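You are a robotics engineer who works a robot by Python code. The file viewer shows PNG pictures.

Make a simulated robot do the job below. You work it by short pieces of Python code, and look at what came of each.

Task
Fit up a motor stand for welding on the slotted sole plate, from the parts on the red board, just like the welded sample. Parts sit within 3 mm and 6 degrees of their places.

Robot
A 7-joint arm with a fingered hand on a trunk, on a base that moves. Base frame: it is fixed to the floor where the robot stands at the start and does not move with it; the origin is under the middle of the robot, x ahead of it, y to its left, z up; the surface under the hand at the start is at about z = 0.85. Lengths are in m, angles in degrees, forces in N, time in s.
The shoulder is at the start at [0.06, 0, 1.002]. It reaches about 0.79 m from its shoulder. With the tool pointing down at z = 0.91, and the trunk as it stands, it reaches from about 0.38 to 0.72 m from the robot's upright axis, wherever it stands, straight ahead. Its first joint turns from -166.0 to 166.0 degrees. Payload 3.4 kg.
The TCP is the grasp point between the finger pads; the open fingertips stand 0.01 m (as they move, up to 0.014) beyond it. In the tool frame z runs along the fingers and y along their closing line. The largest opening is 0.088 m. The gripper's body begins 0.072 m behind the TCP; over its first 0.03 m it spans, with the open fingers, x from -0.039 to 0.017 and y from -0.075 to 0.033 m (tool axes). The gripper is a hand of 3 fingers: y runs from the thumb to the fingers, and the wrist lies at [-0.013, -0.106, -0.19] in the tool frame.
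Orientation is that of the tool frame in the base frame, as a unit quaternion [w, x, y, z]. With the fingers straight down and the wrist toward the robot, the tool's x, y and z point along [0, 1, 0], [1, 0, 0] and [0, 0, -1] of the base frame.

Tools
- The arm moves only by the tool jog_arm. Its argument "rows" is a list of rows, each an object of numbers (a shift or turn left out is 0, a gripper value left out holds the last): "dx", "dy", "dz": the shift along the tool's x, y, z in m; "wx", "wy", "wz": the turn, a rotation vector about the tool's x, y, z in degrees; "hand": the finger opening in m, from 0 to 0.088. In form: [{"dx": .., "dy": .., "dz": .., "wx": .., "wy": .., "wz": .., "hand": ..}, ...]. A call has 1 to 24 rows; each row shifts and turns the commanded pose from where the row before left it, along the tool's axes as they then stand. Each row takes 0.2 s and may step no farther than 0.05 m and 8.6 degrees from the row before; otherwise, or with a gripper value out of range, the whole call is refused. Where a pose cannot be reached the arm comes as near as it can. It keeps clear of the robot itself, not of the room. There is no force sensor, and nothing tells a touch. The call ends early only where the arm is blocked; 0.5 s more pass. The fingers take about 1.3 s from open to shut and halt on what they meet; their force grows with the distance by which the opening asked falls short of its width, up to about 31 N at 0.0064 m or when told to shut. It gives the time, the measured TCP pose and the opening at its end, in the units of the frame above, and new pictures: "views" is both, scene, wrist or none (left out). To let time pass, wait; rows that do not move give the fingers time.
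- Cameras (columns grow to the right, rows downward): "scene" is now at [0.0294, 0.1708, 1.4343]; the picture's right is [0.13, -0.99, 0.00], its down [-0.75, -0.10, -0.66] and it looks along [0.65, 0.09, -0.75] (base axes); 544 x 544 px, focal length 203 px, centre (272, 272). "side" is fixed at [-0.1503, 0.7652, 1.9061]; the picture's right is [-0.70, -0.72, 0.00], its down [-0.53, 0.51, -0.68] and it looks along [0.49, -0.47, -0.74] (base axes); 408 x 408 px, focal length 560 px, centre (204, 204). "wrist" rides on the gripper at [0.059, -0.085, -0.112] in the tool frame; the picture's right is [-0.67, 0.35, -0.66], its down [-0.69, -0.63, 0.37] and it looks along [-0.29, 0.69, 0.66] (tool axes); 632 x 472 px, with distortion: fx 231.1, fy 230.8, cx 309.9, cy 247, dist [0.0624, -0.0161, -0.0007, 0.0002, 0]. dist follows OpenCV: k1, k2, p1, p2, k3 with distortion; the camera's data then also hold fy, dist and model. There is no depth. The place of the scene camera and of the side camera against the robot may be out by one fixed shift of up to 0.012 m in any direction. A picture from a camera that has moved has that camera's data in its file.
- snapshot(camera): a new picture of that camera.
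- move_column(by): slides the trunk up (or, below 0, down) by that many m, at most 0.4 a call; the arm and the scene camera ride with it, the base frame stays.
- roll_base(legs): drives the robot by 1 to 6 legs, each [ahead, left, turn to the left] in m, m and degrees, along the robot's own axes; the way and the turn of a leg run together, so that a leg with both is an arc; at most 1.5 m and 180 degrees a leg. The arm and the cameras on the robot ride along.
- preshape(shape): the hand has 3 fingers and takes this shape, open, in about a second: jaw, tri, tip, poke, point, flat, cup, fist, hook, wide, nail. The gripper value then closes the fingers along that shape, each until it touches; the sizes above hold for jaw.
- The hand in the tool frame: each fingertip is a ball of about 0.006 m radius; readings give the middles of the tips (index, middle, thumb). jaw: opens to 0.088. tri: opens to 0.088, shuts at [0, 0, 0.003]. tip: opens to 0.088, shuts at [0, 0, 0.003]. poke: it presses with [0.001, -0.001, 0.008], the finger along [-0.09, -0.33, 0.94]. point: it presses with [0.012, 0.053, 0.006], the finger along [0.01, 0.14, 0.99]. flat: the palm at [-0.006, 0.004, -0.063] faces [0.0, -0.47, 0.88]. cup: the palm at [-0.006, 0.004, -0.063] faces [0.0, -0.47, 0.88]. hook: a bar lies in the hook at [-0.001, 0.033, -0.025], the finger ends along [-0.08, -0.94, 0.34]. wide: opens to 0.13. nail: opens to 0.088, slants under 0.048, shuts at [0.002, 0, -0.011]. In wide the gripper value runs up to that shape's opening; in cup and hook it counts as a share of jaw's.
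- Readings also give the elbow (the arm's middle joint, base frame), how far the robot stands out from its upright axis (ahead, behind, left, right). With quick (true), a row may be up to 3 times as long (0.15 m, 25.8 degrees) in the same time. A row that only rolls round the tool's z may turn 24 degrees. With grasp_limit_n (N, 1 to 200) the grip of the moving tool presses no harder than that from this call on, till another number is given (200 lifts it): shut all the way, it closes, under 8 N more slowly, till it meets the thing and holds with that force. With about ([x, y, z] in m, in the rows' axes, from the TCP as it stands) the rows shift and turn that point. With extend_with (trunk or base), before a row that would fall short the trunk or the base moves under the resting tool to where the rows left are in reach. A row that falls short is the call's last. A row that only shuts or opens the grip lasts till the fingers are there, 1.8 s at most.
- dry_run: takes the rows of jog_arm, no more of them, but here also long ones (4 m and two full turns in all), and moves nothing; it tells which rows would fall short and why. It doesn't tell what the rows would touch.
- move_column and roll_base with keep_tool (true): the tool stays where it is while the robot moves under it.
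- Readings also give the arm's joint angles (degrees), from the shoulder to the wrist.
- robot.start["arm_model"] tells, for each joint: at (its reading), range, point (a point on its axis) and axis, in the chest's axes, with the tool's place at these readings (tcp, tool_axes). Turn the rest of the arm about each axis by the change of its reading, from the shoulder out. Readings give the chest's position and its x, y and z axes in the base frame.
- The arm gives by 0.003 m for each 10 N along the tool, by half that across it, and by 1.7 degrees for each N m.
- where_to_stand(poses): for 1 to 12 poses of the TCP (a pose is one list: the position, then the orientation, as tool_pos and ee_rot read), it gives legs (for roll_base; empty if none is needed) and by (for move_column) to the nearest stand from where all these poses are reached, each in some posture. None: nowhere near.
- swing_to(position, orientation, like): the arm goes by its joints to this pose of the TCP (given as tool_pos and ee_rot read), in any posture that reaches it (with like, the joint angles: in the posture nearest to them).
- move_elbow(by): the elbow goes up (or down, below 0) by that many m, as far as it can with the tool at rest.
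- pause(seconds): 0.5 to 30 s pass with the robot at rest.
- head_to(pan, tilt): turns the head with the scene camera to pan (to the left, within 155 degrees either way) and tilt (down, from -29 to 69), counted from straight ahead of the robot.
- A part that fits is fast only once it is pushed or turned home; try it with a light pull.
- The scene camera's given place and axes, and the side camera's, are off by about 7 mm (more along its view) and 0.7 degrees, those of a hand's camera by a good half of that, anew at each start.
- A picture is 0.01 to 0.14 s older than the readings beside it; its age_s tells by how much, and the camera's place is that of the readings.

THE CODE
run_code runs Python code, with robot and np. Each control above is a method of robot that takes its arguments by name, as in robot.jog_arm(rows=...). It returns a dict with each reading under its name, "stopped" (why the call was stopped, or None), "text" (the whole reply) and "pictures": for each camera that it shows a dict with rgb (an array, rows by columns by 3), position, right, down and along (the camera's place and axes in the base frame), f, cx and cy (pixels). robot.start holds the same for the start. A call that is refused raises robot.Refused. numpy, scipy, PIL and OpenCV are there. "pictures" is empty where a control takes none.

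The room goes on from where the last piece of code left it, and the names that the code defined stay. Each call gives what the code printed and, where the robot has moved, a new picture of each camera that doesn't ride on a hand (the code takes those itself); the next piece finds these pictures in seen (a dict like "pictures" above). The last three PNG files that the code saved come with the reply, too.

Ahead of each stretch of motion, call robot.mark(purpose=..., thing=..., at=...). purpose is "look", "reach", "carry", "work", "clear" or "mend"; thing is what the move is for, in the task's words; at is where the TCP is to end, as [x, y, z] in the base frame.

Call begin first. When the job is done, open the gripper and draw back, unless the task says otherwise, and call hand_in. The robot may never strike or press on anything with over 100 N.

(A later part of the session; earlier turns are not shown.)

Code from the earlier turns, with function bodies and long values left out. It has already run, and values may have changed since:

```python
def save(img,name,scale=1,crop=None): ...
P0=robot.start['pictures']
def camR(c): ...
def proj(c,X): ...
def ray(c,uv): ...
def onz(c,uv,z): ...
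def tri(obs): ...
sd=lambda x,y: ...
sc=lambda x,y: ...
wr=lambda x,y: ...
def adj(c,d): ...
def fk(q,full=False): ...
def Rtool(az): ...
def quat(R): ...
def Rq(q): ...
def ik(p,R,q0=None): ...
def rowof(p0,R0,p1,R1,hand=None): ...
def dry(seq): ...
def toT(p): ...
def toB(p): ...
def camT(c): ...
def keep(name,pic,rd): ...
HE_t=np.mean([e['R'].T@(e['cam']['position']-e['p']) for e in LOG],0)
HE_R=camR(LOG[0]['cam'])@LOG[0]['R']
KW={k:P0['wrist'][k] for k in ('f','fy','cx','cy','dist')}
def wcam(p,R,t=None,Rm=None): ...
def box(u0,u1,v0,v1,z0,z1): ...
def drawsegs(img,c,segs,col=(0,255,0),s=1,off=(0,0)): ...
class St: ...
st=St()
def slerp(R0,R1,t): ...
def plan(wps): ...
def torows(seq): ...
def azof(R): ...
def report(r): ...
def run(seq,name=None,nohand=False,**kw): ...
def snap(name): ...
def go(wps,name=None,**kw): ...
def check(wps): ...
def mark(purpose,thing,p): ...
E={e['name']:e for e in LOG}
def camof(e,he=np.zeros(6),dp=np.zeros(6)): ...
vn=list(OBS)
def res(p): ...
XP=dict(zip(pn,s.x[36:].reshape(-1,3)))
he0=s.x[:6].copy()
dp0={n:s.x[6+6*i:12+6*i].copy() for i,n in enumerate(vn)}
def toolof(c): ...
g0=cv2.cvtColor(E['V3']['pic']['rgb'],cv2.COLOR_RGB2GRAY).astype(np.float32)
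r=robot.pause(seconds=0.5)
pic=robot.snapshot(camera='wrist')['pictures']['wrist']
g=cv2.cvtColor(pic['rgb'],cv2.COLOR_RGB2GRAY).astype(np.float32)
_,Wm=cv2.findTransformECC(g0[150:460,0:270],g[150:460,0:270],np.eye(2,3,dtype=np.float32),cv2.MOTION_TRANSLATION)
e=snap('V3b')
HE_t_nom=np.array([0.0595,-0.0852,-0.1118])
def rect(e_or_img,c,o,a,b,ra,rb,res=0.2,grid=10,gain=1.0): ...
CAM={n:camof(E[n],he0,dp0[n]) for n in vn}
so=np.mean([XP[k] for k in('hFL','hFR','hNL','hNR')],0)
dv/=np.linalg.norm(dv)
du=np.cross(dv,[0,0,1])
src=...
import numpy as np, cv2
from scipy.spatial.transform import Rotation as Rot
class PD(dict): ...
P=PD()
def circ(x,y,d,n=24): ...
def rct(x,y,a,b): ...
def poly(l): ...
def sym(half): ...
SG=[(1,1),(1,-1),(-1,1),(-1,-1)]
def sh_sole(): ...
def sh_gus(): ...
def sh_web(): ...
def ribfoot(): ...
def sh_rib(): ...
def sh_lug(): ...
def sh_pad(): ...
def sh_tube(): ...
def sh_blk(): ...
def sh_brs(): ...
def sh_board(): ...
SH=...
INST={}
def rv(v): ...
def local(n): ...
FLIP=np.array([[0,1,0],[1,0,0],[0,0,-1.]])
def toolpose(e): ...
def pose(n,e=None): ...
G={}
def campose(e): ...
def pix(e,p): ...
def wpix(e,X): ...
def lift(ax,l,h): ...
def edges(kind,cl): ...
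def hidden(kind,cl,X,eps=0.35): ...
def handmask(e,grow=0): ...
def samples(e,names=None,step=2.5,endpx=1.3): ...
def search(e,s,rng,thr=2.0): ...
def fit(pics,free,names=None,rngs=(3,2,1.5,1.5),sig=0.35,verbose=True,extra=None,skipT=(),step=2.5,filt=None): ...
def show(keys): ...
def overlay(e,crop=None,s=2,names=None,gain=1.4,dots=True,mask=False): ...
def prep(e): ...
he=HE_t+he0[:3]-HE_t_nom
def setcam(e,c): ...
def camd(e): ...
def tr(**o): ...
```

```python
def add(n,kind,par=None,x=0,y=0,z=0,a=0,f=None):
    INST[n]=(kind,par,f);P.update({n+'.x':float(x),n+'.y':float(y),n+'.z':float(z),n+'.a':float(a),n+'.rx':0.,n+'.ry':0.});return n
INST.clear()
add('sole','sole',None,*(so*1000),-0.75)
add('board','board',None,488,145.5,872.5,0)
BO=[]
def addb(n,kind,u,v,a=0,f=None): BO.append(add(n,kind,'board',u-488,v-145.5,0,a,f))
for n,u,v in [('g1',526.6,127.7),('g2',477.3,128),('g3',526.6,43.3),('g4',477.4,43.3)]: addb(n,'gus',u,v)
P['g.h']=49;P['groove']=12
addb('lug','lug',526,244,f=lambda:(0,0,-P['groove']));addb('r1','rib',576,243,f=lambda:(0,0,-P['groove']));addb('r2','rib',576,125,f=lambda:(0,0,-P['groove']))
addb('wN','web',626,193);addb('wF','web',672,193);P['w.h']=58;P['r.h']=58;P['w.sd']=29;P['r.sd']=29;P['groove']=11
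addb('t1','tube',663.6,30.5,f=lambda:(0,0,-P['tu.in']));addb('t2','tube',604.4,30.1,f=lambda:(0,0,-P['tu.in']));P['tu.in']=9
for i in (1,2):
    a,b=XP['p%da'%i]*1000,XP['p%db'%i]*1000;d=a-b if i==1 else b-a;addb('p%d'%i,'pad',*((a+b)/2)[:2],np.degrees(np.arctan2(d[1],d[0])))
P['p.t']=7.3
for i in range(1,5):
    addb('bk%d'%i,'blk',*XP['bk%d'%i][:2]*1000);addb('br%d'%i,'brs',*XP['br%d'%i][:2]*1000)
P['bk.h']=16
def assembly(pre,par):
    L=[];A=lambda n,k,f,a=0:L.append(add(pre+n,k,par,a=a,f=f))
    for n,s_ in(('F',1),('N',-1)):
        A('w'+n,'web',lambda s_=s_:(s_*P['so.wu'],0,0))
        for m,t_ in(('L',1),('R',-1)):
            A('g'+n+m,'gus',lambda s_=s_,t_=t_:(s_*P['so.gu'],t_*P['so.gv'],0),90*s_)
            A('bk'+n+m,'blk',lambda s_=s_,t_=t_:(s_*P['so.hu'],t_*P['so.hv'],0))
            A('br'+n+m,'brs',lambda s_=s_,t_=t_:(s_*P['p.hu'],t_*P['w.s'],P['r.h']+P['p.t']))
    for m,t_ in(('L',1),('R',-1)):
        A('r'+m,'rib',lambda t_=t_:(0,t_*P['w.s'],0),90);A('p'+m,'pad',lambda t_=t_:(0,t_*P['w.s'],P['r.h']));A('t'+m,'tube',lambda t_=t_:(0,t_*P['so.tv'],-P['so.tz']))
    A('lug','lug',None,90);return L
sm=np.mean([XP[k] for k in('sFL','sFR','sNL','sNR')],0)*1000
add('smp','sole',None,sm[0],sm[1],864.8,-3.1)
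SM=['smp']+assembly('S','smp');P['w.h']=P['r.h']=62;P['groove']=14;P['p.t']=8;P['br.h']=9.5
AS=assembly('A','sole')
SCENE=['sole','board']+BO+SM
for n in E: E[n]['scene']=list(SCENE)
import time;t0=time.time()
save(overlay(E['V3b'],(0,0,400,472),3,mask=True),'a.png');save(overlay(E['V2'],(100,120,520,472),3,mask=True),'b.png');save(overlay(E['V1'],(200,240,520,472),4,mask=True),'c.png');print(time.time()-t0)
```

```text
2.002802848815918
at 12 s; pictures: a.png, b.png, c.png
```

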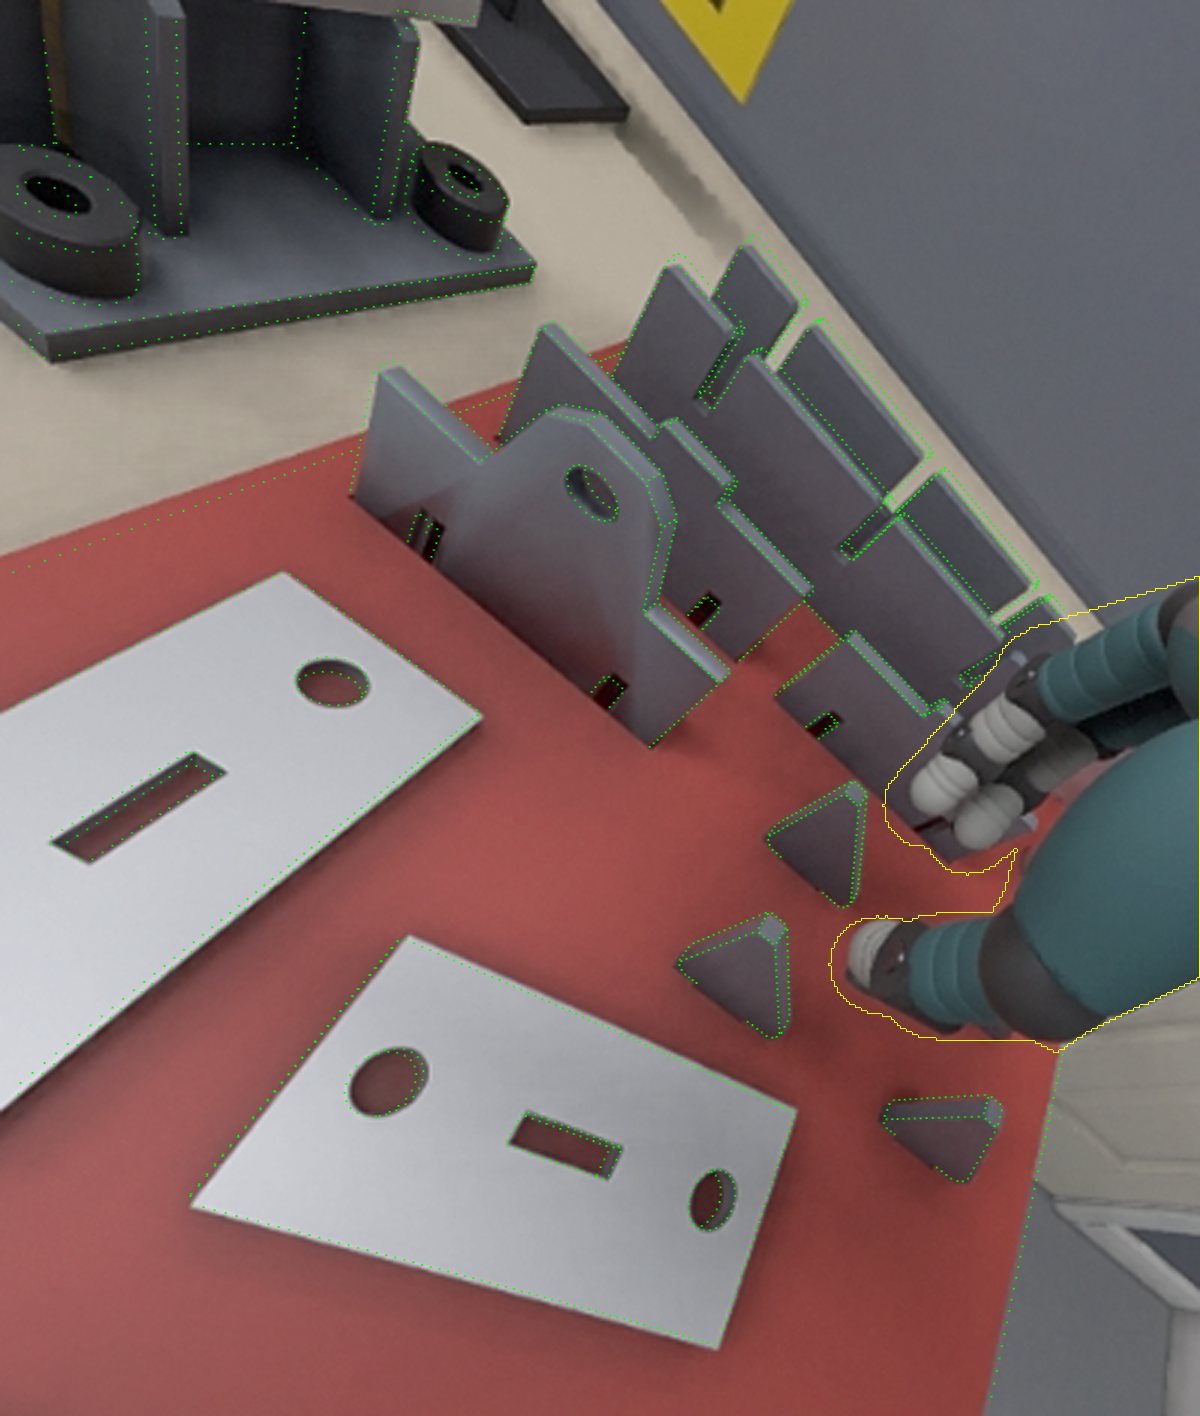

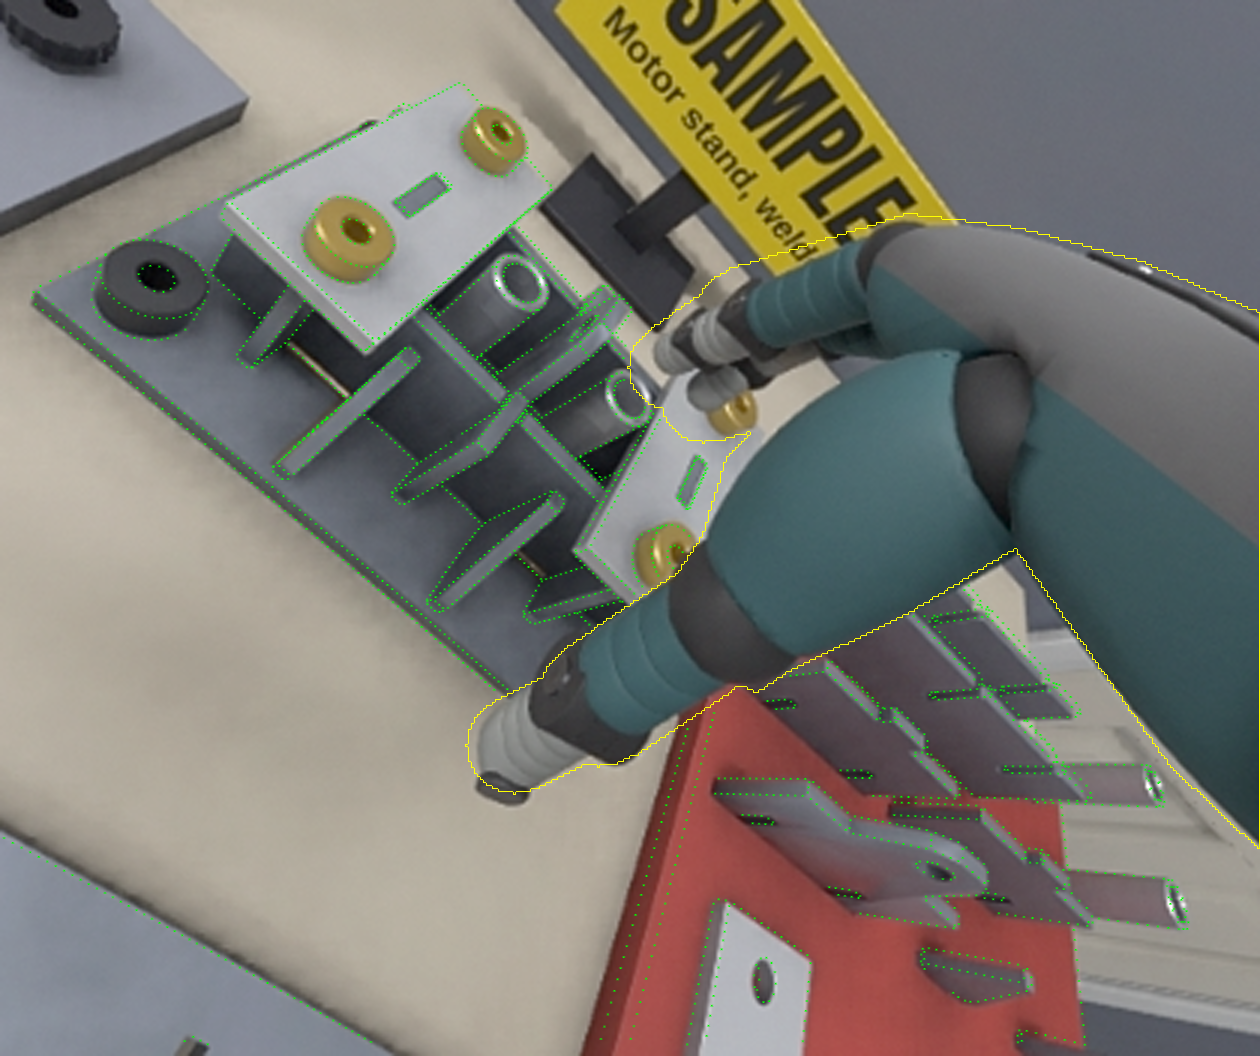

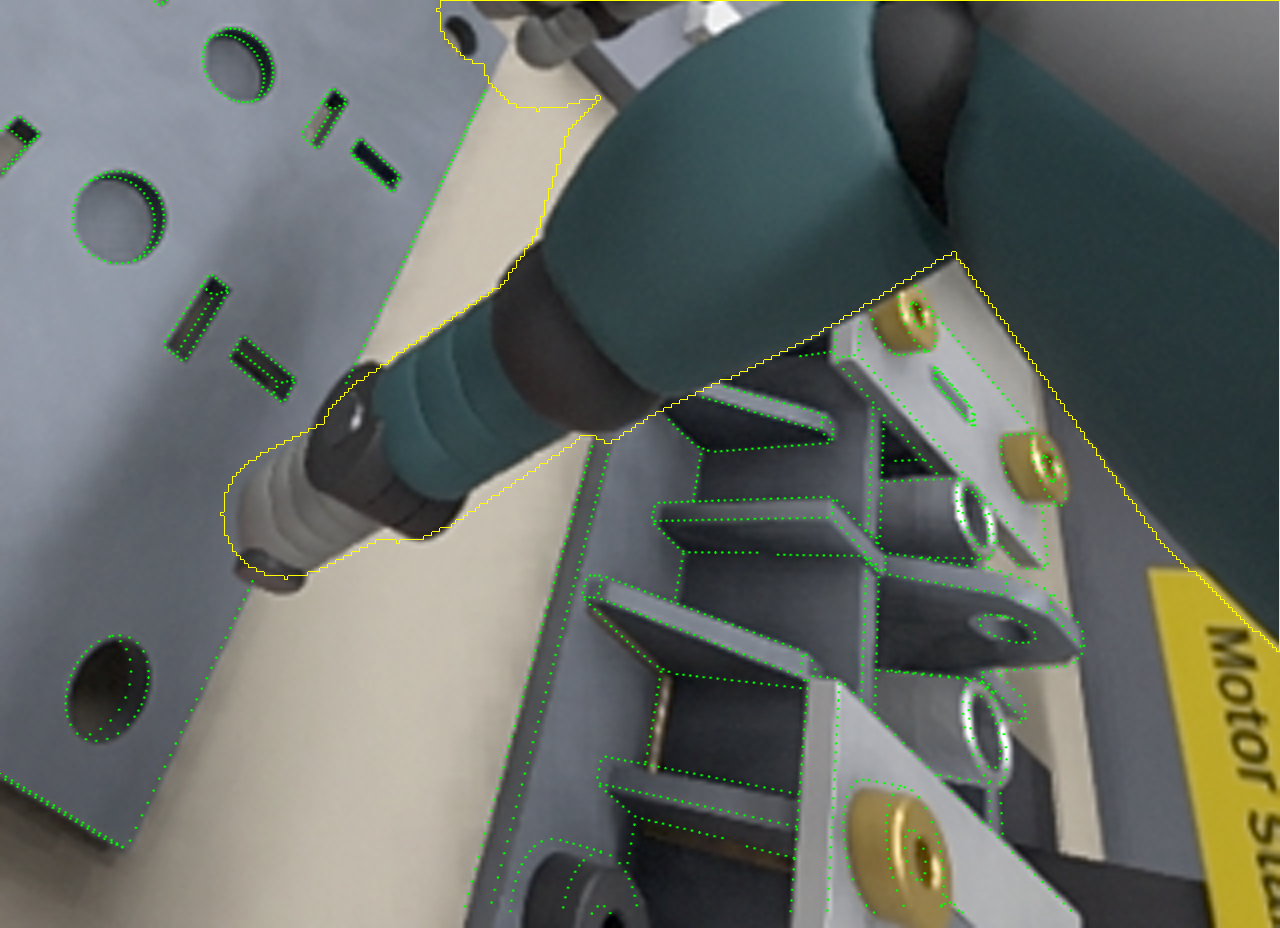

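```python
P['so.t']=10;P['so.tz']=7;P['w.h']=P['r.h']=60;P['groove']=12;P['bo.L']=322;P['board.y']+=2.5;P['w.sd']=P['r.sd']=30;P['smp.z']=865.5;P['p.t']=8
for n in BO: P[n+'.y']-=2.5
def fpic(n,t=1.0,r=0.2): return {**{n+'.'+k:(0,t) for k in 'xyz'},**{n+'.'+k:(0,r) for k in('rx','ry','a')}}
def fobj(n,ks='x y a',t=3,r=3): return {n+'.'+k:(None,r if k in('a','rx','ry') else t) for k in ks.split()}
def fdim(ks,sd=1.5): return {k:(None,sd) for k in ks.split()}
FHE={'he.x':(0,3),'he.y':(0,3),'he.z':(0,3),'he.rx':(0,.5),'he.ry':(0,.5),'he.a':(0,.5)}
PICS=[E[n] for n in('start','stand','V1','V2','V3b')]
fr={**FHE}
for e in PICS: fr.update(fpic(e['name'],*( (3,0.3) if e['name']=='start' else (1.2,0.2))))
fr.update(fobj('sole','x y z a'));fr.update(fobj('smp','x y z a'));fr.update(fobj('board','x y z a'))
for n in BO: fr.update(fobj(n,'x y' if INST[n][0] in('tube','blk','brs') else 'x y a',4,2))
D1='bo.L bo.W bo.t so.t groove tu.in p.t bk.h br.h g.h w.h r.h tu.h'
D2='t so.W so.hu so.hv so.hd so.wu so.wv so.sw so.wl so.gu so.gv so.gl so.tv so.td so.tz g.a g.b g.top g.toe g.ch w.L w.sw w.sd w.s r.L r.sw r.sd r.tw r.th l.a l.h l.b l.h2 l.c l.hz l.hd p.L p.W p.sl p.sw p.hu p.hd tu.d tu.di bk.d bk.di br.d br.di'
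fr.update(fdim(D1,3))
t0=time.time();fit(PICS,fr,rngs=(4,3,3,2));print(time.time()-t0)
fr.update(fdim(D2,1));fit(PICS,fr,rngs=(2,2,1.5,1.5))
show(FHE);show(D1.split());show(D2.split())
for e in PICS: show(fpic(e['name']))
show(fobj('sole','x y z a'));show(fobj('smp','x y z a'));show(fobj('board','x y z a'))
for n in BO: print(n,np.round(pose(n)[0],1),round(P[n+'.a']+P['board.a'],2))
save(overlay(E['V3b'],(0,0,400,472),3),'a.png');save(overlay(E['V2'],(100,120,520,472),3),'b.png');save(overlay(E['stand'],(0,0,340,440),3),'c.png')
```

```text
fit n 9427 median |r| 0.206 inl 0.77 last step 0.324
5.861067771911621
fit n 9422 median |r| 0.134 inl 0.89 last step 0.057
he.x=-0.20(0.89)  he.y=-0.53(0.89)  he.z=-0.24(1.57)  he.rx=-0.43(0.09)  he.ry=0.35(0.09)  he.a=0.24(0.19)
bo.L=319.57(0.14)  bo.W=430.03(0.36)  bo.t=15.47(0.14)  so.t=9.73(0.05)  groove=12.30(0.08)  tu.in=11.87(0.26)  p.t=7.82(0.04)  bk.h=17.55(0.06)  br.h=11.58(0.06)  g.h=49.86(0.10)  w.h=59.73(0.05)  r.h=60.20(0.06)  tu.h=81.70(0.23)
t=6.08(0.02)  so.W=150.10(0.06)  so.hu=56.03(0.04)  so.hv=102.01(0.03)  so.hd=16.55(0.05)  so.wu=29.96(0.02)  so.wv=35.01(0.09)  so.sw=6.52(0.06)  so.wl=20.46(0.17)  so.gu=51.61(0.05)  so.gv=34.98(0.02)  so.gl=18.57(0.10)  so.tv=28.03(0.03)  so.td=22.43(0.11)  so.tz=7.68(0.22)  g.a=17.93(0.10)  g.b=19.86(0.11)  g.top=5.75(0.10)  g.toe=7.87(0.15)  g.ch=0.50(0.31)  w.L=199.55(0.09)  w.sw=6.78(0.07)  w.sd=30.48(0.15)  w.s=69.93(0.02)  r.L=99.62(0.07)  r.sw=6.63(0.09)  r.sd=30.74(0.17)  r.tw=24.56(0.22)  r.th=7.81(0.07)  l.a=7.99(0.14)  l.h=34.94(0.08)  l.b=16.02(0.13)  l.h2=28.01(0.25)  l.c=23.80(0.10)  l.hz=19.21(0.08)  l.hd=13.82(0.10)  p.L=109.95(0.06)  p.W=51.85(0.03)  p.sl=24.86(0.11)  p.sw=6.88(0.05)  p.hu=40.00(0.03)  p.hd=12.77(0.04)  tu.d=22.14(0.07)  tu.di=15.41(0.12)  bk.d=25.60(0.05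)  bk.di=10.33(0.07)  br.d=21.14(0.05)  br.di=8.78(0.07)
start.x=-0.01(1.02)  start.y=0.36(0.67)  start.z=0.79(0.60)  start.rx=-0.05(0.09)  start.ry=-0.06(0.10)  start.a=-0.06(0.09)
stand.x=-0.24(0.78)  stand.y=-0.61(0.73)  stand.z=0.68(0.59)  stand.rx=0.07(0.09)  stand.ry=0.05(0.10)  stand.a=0.01(0.09)
V1.x=0.09(1.05)  V1.y=-0.08(1.06)  V1.z=-0.47(0.59)  V1.rx=-0.10(0.10)  V1.ry=-0.10(0.10)  V1.a=-0.08(0.09)
V2.x=-0.10(0.94)  V2.y=0.09(0.68)  V2.z=0.15(0.58)  V2.rx=0.05(0.09)  V2.ry=-0.15(0.10)  V2.a=0.15(0.09)
V3b.x=0.32(0.71)  V3b.y=0.53(0.67)  V3b.z=-0.46(0.58)  V3b.rx=0.08(0.09)  V3b.ry=-0.05(0.09)  V3b.a=-0.09(0.09)
sole.x=341.68(0.97)  sole.y=465.29(0.83)  sole.z=865.34(1.51)  sole.a=-0.80(0.17)
smp.x=588.61(0.98)  smp.y=470.42(1.12)  smp.z=865.53(1.51)  smp.a=-2.33(0.17)
board.x=482.30(0.96)  board.y=148.63(0.94)  board.z=871.25(1.51)  board.a=0.13(0.17)
g1 [528.  128.5 871.3] 0.36
g2 [477.9 128.5 871.3] 0.3
g3 [528.1  43.5 871.3] 0.9
g4 [478.   43.4 871.3] 0.62
lug [527.7 243.7 859. ] 0.13
r1 [577.7 243.8 859. ] 0.11
r2 [577.9 124.  859. ] 0.17
wN [628.  194.1 871.3] 0.09
wF [672.9 194.  871.3] 0.13
t1 [668.2  29.  859.4] 0.13
t2 [608.1  28.9 859.4] 0.13
p1 [438.9 252.9 871.3] 2.31
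p2 [427.5 143.5 871.3] -81.03
bk1 [349.6 258.5 871.3] 0.13
br1 [297.3 258.1 871.3] 0.13
bk2 [349.8 185.4 871.3] 0.13
br2 [297.9 185.2 871.3] 0.13
bk3 [349.9 112.4 871.3] 0.13
br3 [297.3 111.5 871.3] 0.13
bk4 [350.   39.2 871.3] 0.13
br4 [297.7  39.1 871.3] 0.13
at 12 s; pictures: a.png, b.png, c.png
```

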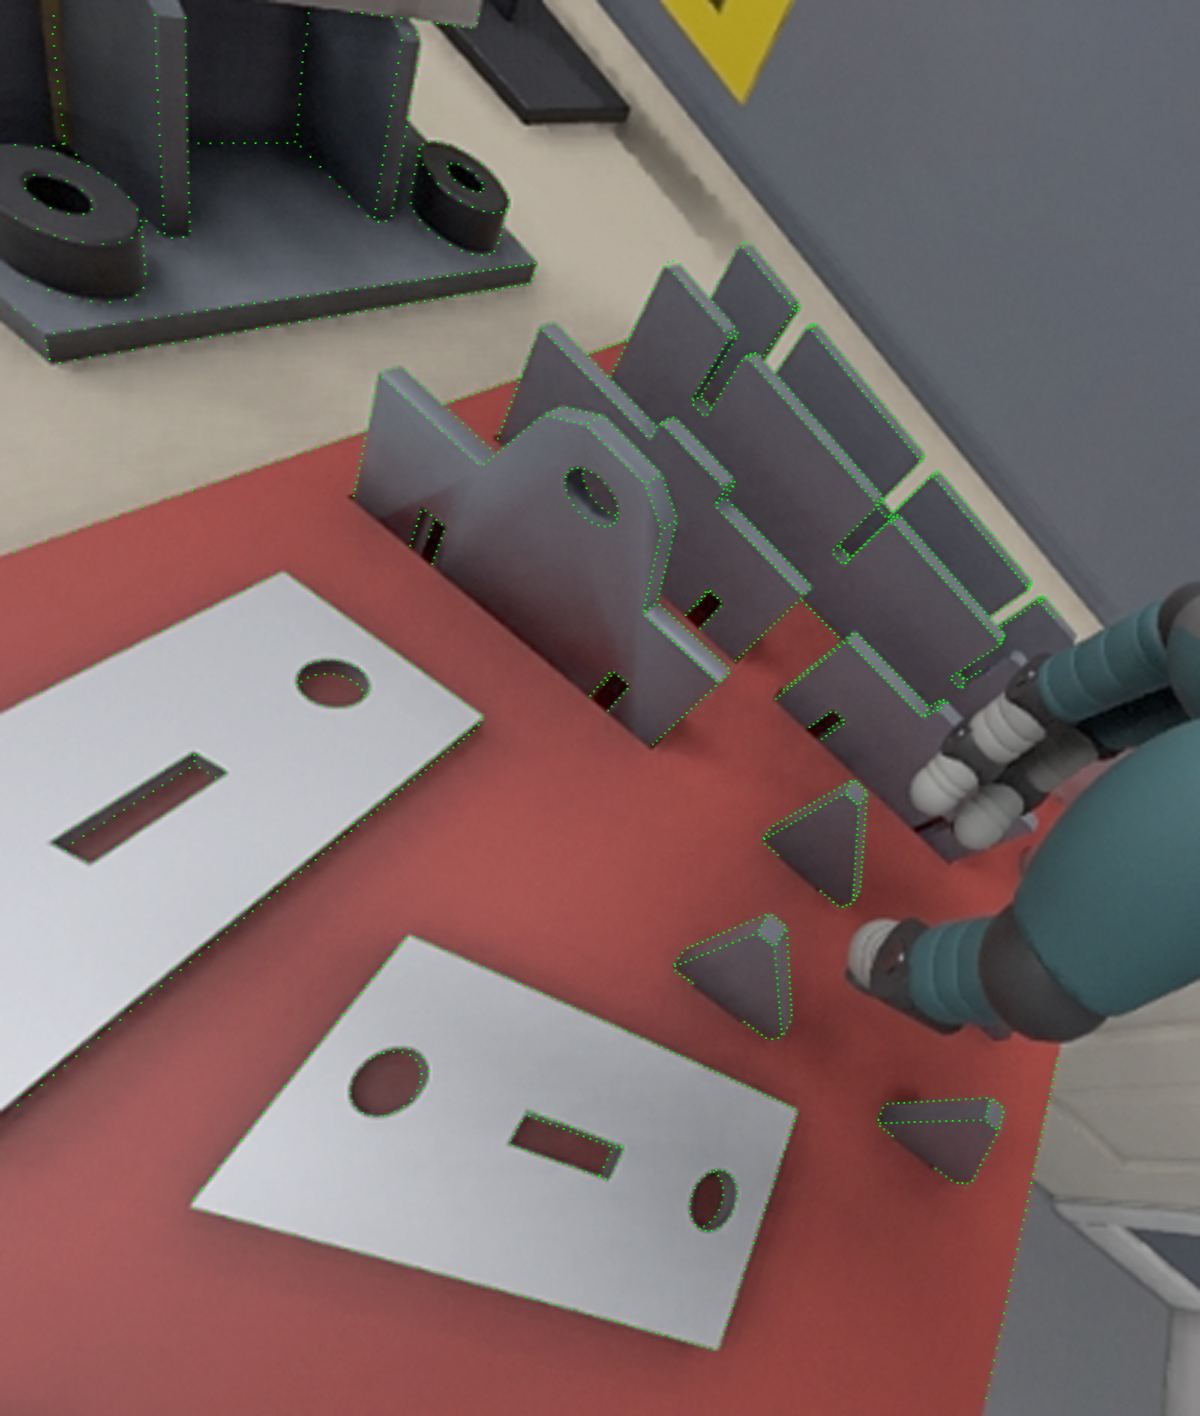

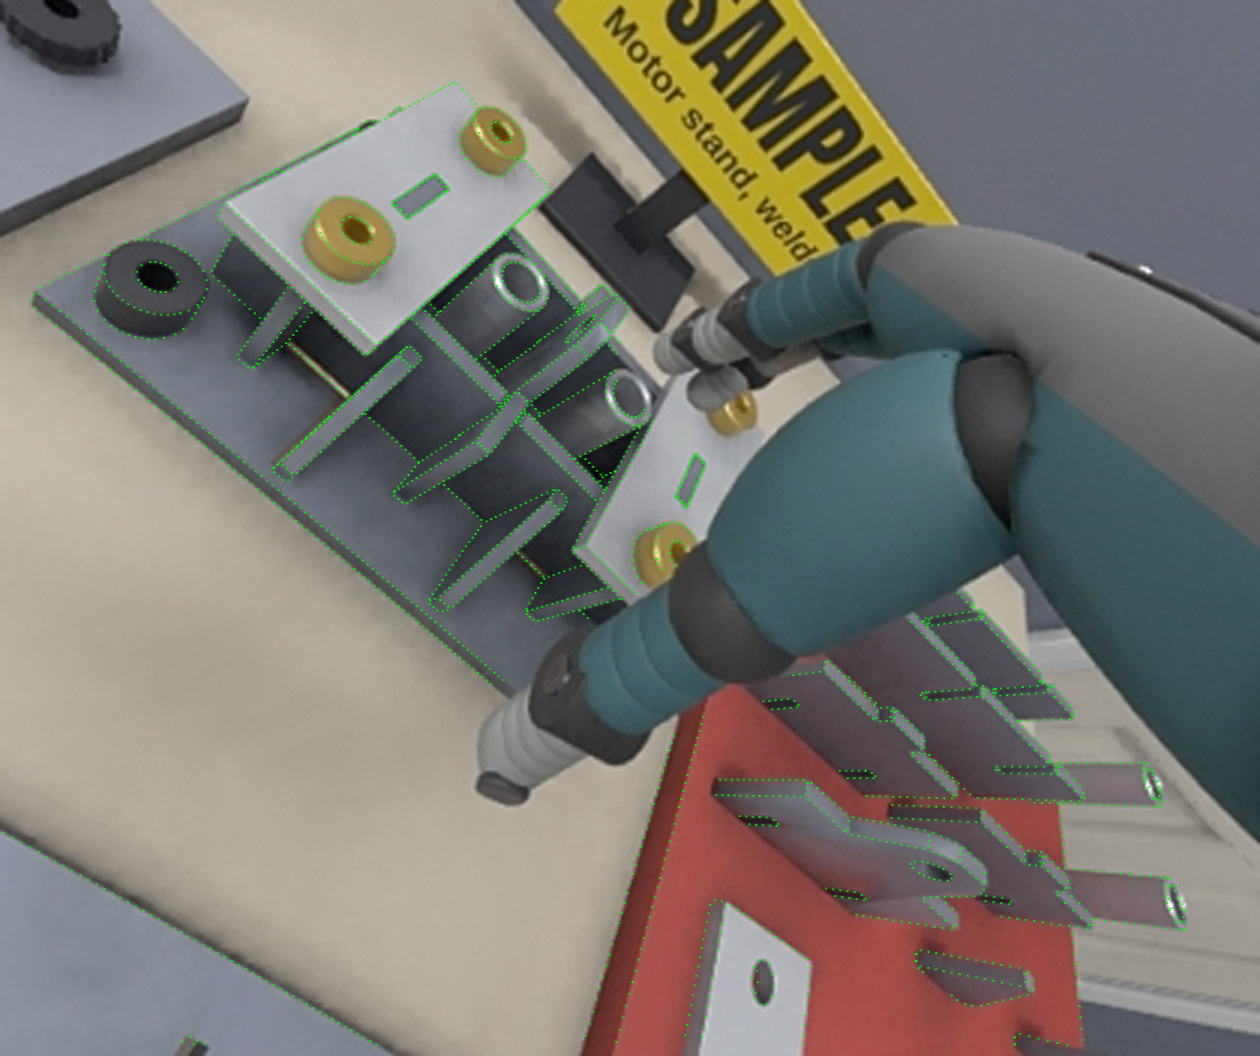

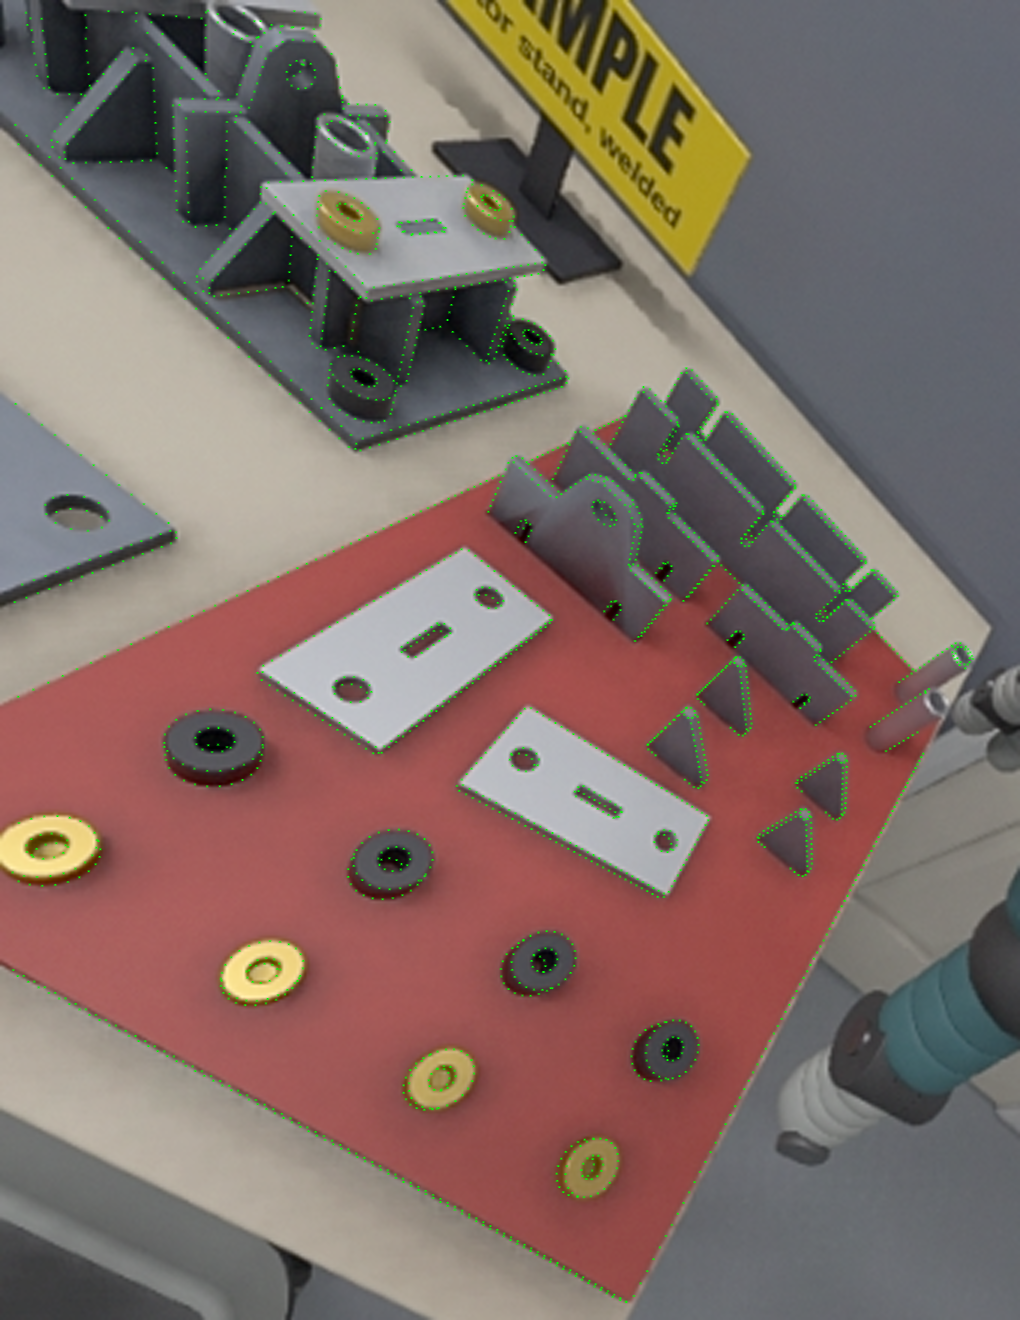

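```python
def sphere_outline(e,Xt,r):
    p,R=toolpose(e);X=p+R@Xt;c,Rc=campose(e);d=X-c;D=np.linalg.norm(d);d/=D
    a=np.cross(d,[0,0,1]);a/=np.linalg.norm(a);b=np.cross(d,a);t=np.linspace(0,2*np.pi,40,endpoint=False)
    return wpix(e,X+r/np.sqrt(1-(r/D)**2)*(np.outer(np.cos(t),a)+np.outer(np.sin(t),b)))
def tipsview(e,crop,s=8,r=6,dots=False,gain=1.3):
    im=overlay(e,crop,s,dots=dots,gain=gain)
    for t in e['tips']:
        for u in (sphere_outline(e,t*1000,r)-crop[:2]+.5)*s-.5: cv2.circle(im,(int(u[0]),int(u[1])),1,(255,0,255),-1)
    return im
a=tipsview(E['V3b'],(270,220,370,350));b=tipsview(E['V1'],(300,200,370,330));c=tipsview(E['V1'],(245,310,315,440))
save(np.hstack([a,b,c]),'a.png');print(E['V3b']['tips'],E['V1']['tips'])
```

```text
[[ 0.0048  0.0199  0.0048]
 [-0.0081  0.0212  0.0027]
 [-0.0004 -0.022   0.0018]] [[ 0.0045  0.0492  0.0021]
 [-0.0092  0.0502  0.0027]
 [-0.0001 -0.0498  0.0011]]
at 12 s; pictures: a.png
```

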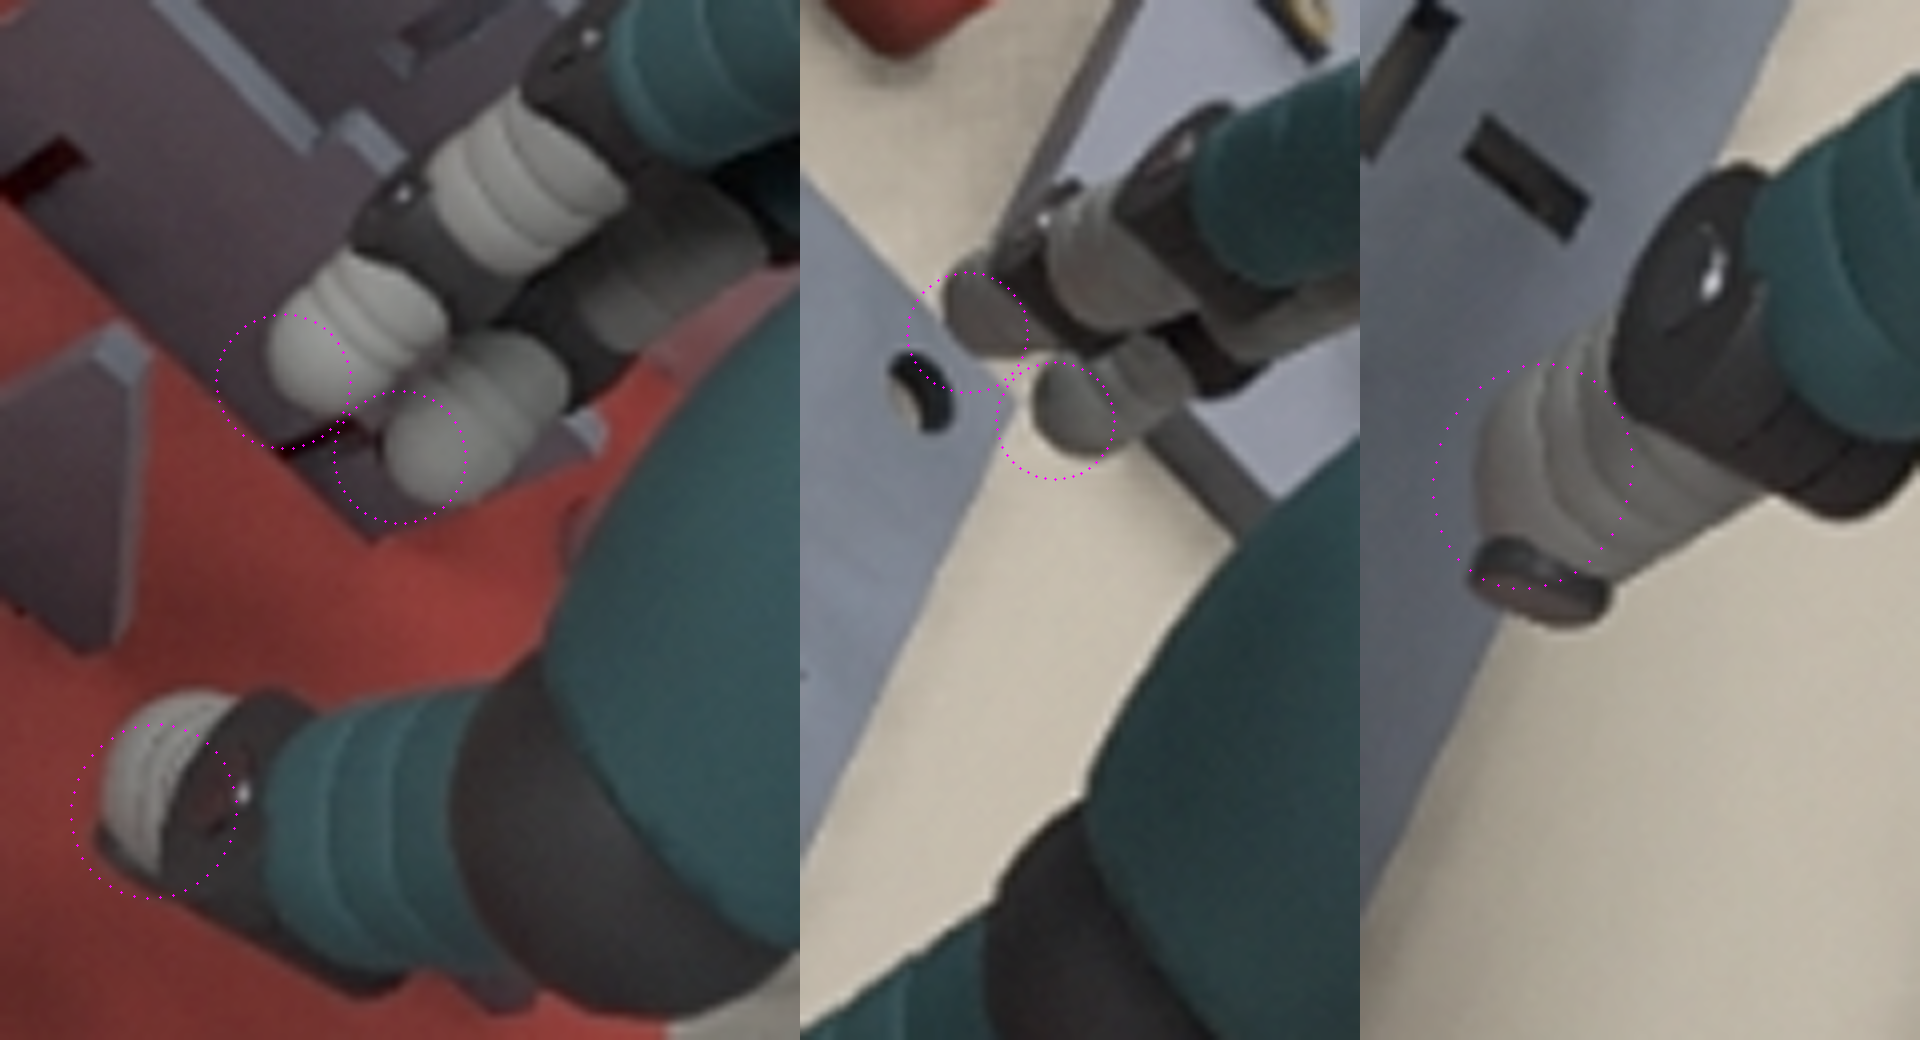

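```python
f8=lambda x,y,c:np.array([c[0]+(x+.5)/8-.5,c[1]+(y+.5)/8-.5])
TIPOBS=[(E['V3b']['tips'][0],f8(336,352,(270,220))),(E['V3b']['tips'][1],f8(447,443,(270,220))),(E['V3b']['tips'][2],f8(185,777,(270,220))),
(E['V1']['tips'][0],f8(203,298,(300,200))),(E['V1']['tips'][1],f8(290,400,(300,200))),(E['V1']['tips'][2],f8(212,460,(245,310)))]
def tipres():
    e=E['V1'];p,R=toolpose(e)
    return ((wpix(e,p+np.array([t for t,_ in TIPOBS])*1000@R.T)-np.array([u for _,u in TIPOBS]))/1.0).ravel()
FHE={'he.x':(0,3),'he.y':(0,3),'he.z':(0,4),'he.rx':(0,.5),'he.ry':(0,.5),'he.a':(0,.5)}
fr.update(FHE)
for n in('sole','smp','board'): fr.update(fobj(n,'x y z a',30,5))
P['bo.t']=15.7
fit(PICS,fr,rngs=(1.5,1.5,1.5),extra=tipres)
show(FHE);print(np.round(tipres(),1));show(D1.split());show(D2.split())
for e in PICS: show(fpic(e['name']))
show(fobj('sole','x y z a'));show(fobj('smp','x y z a'));show(fobj('board','x y z a'))
for n in BO: print(n,np.round(pose(n)[0],1),round(P[n+'.a']+P['board.a'],2))
# is the given lens model right?
P_=dict(P);fk_={'K.f':(0,3),'K.cx':(0,3),'K.cy':(0,3),'K.k1':(0,1)}
fit(PICS,{**fr,**fk_},rngs=(1.5,1.5),extra=tipres);show(fk_);show(FHE);Pk=dict(P);P.clear();P.update(P_)
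```

```text
fit n 9507 median |r| 0.135 inl 0.88 last step 0.103
he.x=-0.88(0.52)  he.y=-0.86(0.53)  he.z=5.26(0.75)  he.rx=-0.41(0.09)  he.ry=0.35(0.09)  he.a=0.20(0.17)
[-1.9  0.3 -1.  -1.3  1.4  1.4  0.1  0.8  0.2 -0.6  0.7 -0.2]
bo.L=319.53(0.14)  bo.W=429.98(0.35)  bo.t=15.48(0.14)  so.t=9.72(0.05)  groove=12.31(0.08)  tu.in=11.93(0.26)  p.t=7.82(0.04)  bk.h=17.55(0.06)  br.h=11.60(0.06)  g.h=49.84(0.10)  w.h=59.73(0.05)  r.h=60.20(0.06)  tu.h=81.75(0.23)
t=6.09(0.02)  so.W=150.09(0.06)  so.hu=56.03(0.04)  so.hv=102.02(0.03)  so.hd=16.54(0.05)  so.wu=29.96(0.02)  so.wv=35.01(0.09)  so.sw=6.52(0.06)  so.wl=20.45(0.17)  so.gu=51.60(0.05)  so.gv=34.98(0.02)  so.gl=18.57(0.10)  so.tv=28.02(0.03)  so.td=22.43(0.11)  so.tz=7.73(0.22)  g.a=17.89(0.10)  g.b=19.86(0.10)  g.top=5.73(0.10)  g.toe=7.91(0.15)  g.ch=0.01(0.14)  w.L=199.53(0.10)  w.sw=6.78(0.07)  w.sd=30.49(0.15)  w.s=69.92(0.02)  r.L=99.63(0.07)  r.sw=6.65(0.09)  r.sd=30.76(0.17)  r.tw=25.01(0.23)  r.th=7.80(0.07)  l.a=8.00(0.13)  l.h=34.95(0.08)  l.b=16.02(0.13)  l.h2=27.98(0.25)  l.c=23.80(0.10)  l.hz=19.20(0.08)  l.hd=13.83(0.10)  p.L=109.95(0.06)  p.W=51.86(0.03)  p.sl=24.87(0.11)  p.sw=6.88(0.05)  p.hu=40.00(0.03)  p.hd=12.76(0.04)  tu.d=22.15(0.07)  tu.di=15.41(0.11)  bk.d=25.60(0.05)  bk.di=10.34(0.07)  br.d=21.11(0.05)  br.di=8.79(0.07)
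start.x=0.12(0.97)  start.y=0.48(0.62)  start.z=0.78(0.61)  start.rx=-0.04(0.09)  start.ry=-0.08(0.10)  start.a=-0.09(0.09)
stand.x=0.03(0.77)  stand.y=-0.57(0.67)  stand.z=0.67(0.60)  stand.rx=0.07(0.09)  stand.ry=0.03(0.09)  stand.a=-0.01(0.09)
V1.x=-0.66(0.76)  V1.y=-0.31(0.88)  V1.z=-0.47(0.60)  V1.rx=-0.08(0.09)  V1.ry=-0.10(0.10)  V1.a=-0.10(0.09)
V2.x=0.03(0.81)  V2.y=0.17(0.67)  V2.z=0.16(0.59)  V2.rx=0.05(0.09)  V2.ry=-0.17(0.09)  V2.a=0.12(0.09)
V3b.x=0.58(0.69)  V3b.y=0.64(0.65)  V3b.z=-0.46(0.59)  V3b.rx=0.07(0.09)  V3b.ry=-0.07(0.09)  V3b.a=-0.12(0.09)
sole.x=341.52(0.92)  sole.y=464.71(0.67)  sole.z=859.82(0.93)  sole.a=-0.77(0.16)
smp.x=588.44(0.93)  smp.y=469.92(0.82)  smp.z=860.01(0.93)  smp.a=-2.32(0.16)
board.x=482.21(0.83)  board.y=148.13(0.68)  board.z=865.74(0.93)  board.a=0.15(0.16)
g1 [527.9 128.  865.7] 0.36
g2 [477.8 128.  865.7] 0.27
g3 [528.1  43.1 865.7] 0.86
g4 [477.9  42.9 865.7] 0.51
lug [527.6 243.2 853.4] 0.15
r1 [577.6 243.3 853.4] 0.14
r2 [577.8 123.5 853.4] 0.2
wN [627.9 193.6 865.7] 0.1
wF [672.8 193.6 865.7] 0.16
t1 [668.2  28.5 853.8] 0.15
t2 [608.1  28.4 853.8] 0.15
p1 [438.8 252.3 865.7] 2.31
p2 [427.5 143.  865.7] -81.02
bk1 [349.5 258.  865.7] 0.15
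br1 [297.2 257.5 865.7] 0.15
bk2 [349.7 184.9 865.7] 0.15
br2 [297.9 184.6 865.7] 0.15
bk3 [349.8 111.9 865.7] 0.15
br3 [297.2 111.  865.7] 0.15
bk4 [349.9  38.7 865.7] 0.15
br4 [297.7  38.5 865.7] 0.15
fit n 9519 median |r| 0.131 inl 0.89 last step 0.065
K.f=-0.57(0.14)  K.cx=-0.79(0.11)  K.cy=-0.19(0.08)  K.k1=0.01(0.02)
he.x=-0.70(0.52)  he.y=-0.53(0.53)  he.z=5.59(0.75)  he.rx=-0.32(0.10)  he.ry=0.42(0.09)  he.a=0.20(0.17)
at 12 s; pictures: none, as the robot has not moved
```

```python
FK={'K.f':(0,0.3),'K.cx':(-0.5,0.2),'K.cy':(-0.5,0.2)}
fit(PICS,{**fr,**FK},rngs=(1.5,1.5),extra=tipres);show(FK);show(FHE)
def tool_plane(e,uv,x):
    c=camd(e);d=ray(c,np.array(uv)-[P['K.cx'],P['K.cy']])[0];p,R=toolpose(e);o=R.T@(c['position']*1000-p);d=R.T@d;t=(x-o[0])/d[0];return np.round(o+t*d,1),round(t)
e=E['V3b']
for nm,uv,x in [('idx tip',(311.5,263.5),4.8),('idx DIP',(322,249),5.5),('idx mid',(335,243),6),('idx PIP',(345,229),7),('idx prox',(368,222),8),('idx MCP',(398,212),9),('th tip',(293,317),0),('th IP',(302,321),0),('th prox',(318,325),0),('th MCP',(343,321),1),('th meta',(380,285),2),('th CMC',(430,260),3)]:
    print(nm,tool_plane(e,uv,x))
save(overlay(e,(260,170,480,370),6,dots=False,gain=1.8),'a.png')
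s_=robot.snapshot(camera='side')['pictures']['side']['rgb'];c_=robot.snapshot(camera='scene')['pictures']['scene']['rgb']
save(np.hstack([cv2.resize(P0['scene']['rgb'][195:295,400:500],None,fx=7,fy=7,interpolation=cv2.INTER_CUBIC),cv2.resize(P0['side']['rgb'][35:135,295:395],None,fx=7,fy=7,interpolation=cv2.INTER_CUBIC)]),'b.png')
```

```text
fit n 9514 median |r| 0.131 inl 0.89 last step 0.071
K.f=-0.39(0.12)  K.cx=-0.63(0.09)  K.cy=-0.29(0.08)
he.x=-0.67(0.52)  he.y=-0.63(0.53)  he.z=5.46(0.75)  he.rx=-0.36(0.09)  he.ry=0.41(0.09)  he.a=0.19(0.17)
idx tip (array([ 4.8, 19.2,  2.4]), 161)
idx DIP (array([ 5.5, 30.7, -3.7]), 164)
idx mid (array([  6. ,  28.3, -17.7]), 154)
idx PIP (array([  7. ,  38.4, -24.1]), 158)
idx prox (array([  8. ,  28.2, -45.6]), 139)
idx MCP (array([  9. ,  19.4, -65.9]), 123)
th tip (array([  0. , -21.2,   2.9]), 140)
th IP (array([  0. , -26. ,  -8.1]), 129)
th prox (array([  0. , -31.1, -23. ]), 116)
th MCP (array([  1. , -32.9, -40.1]), 103)
th meta (array([  2. , -19.5, -56.8]), 100)
th CMC (array([  3. , -15.7, -77.6]), 94)
at 12 s; pictures: a.png, b.png
```

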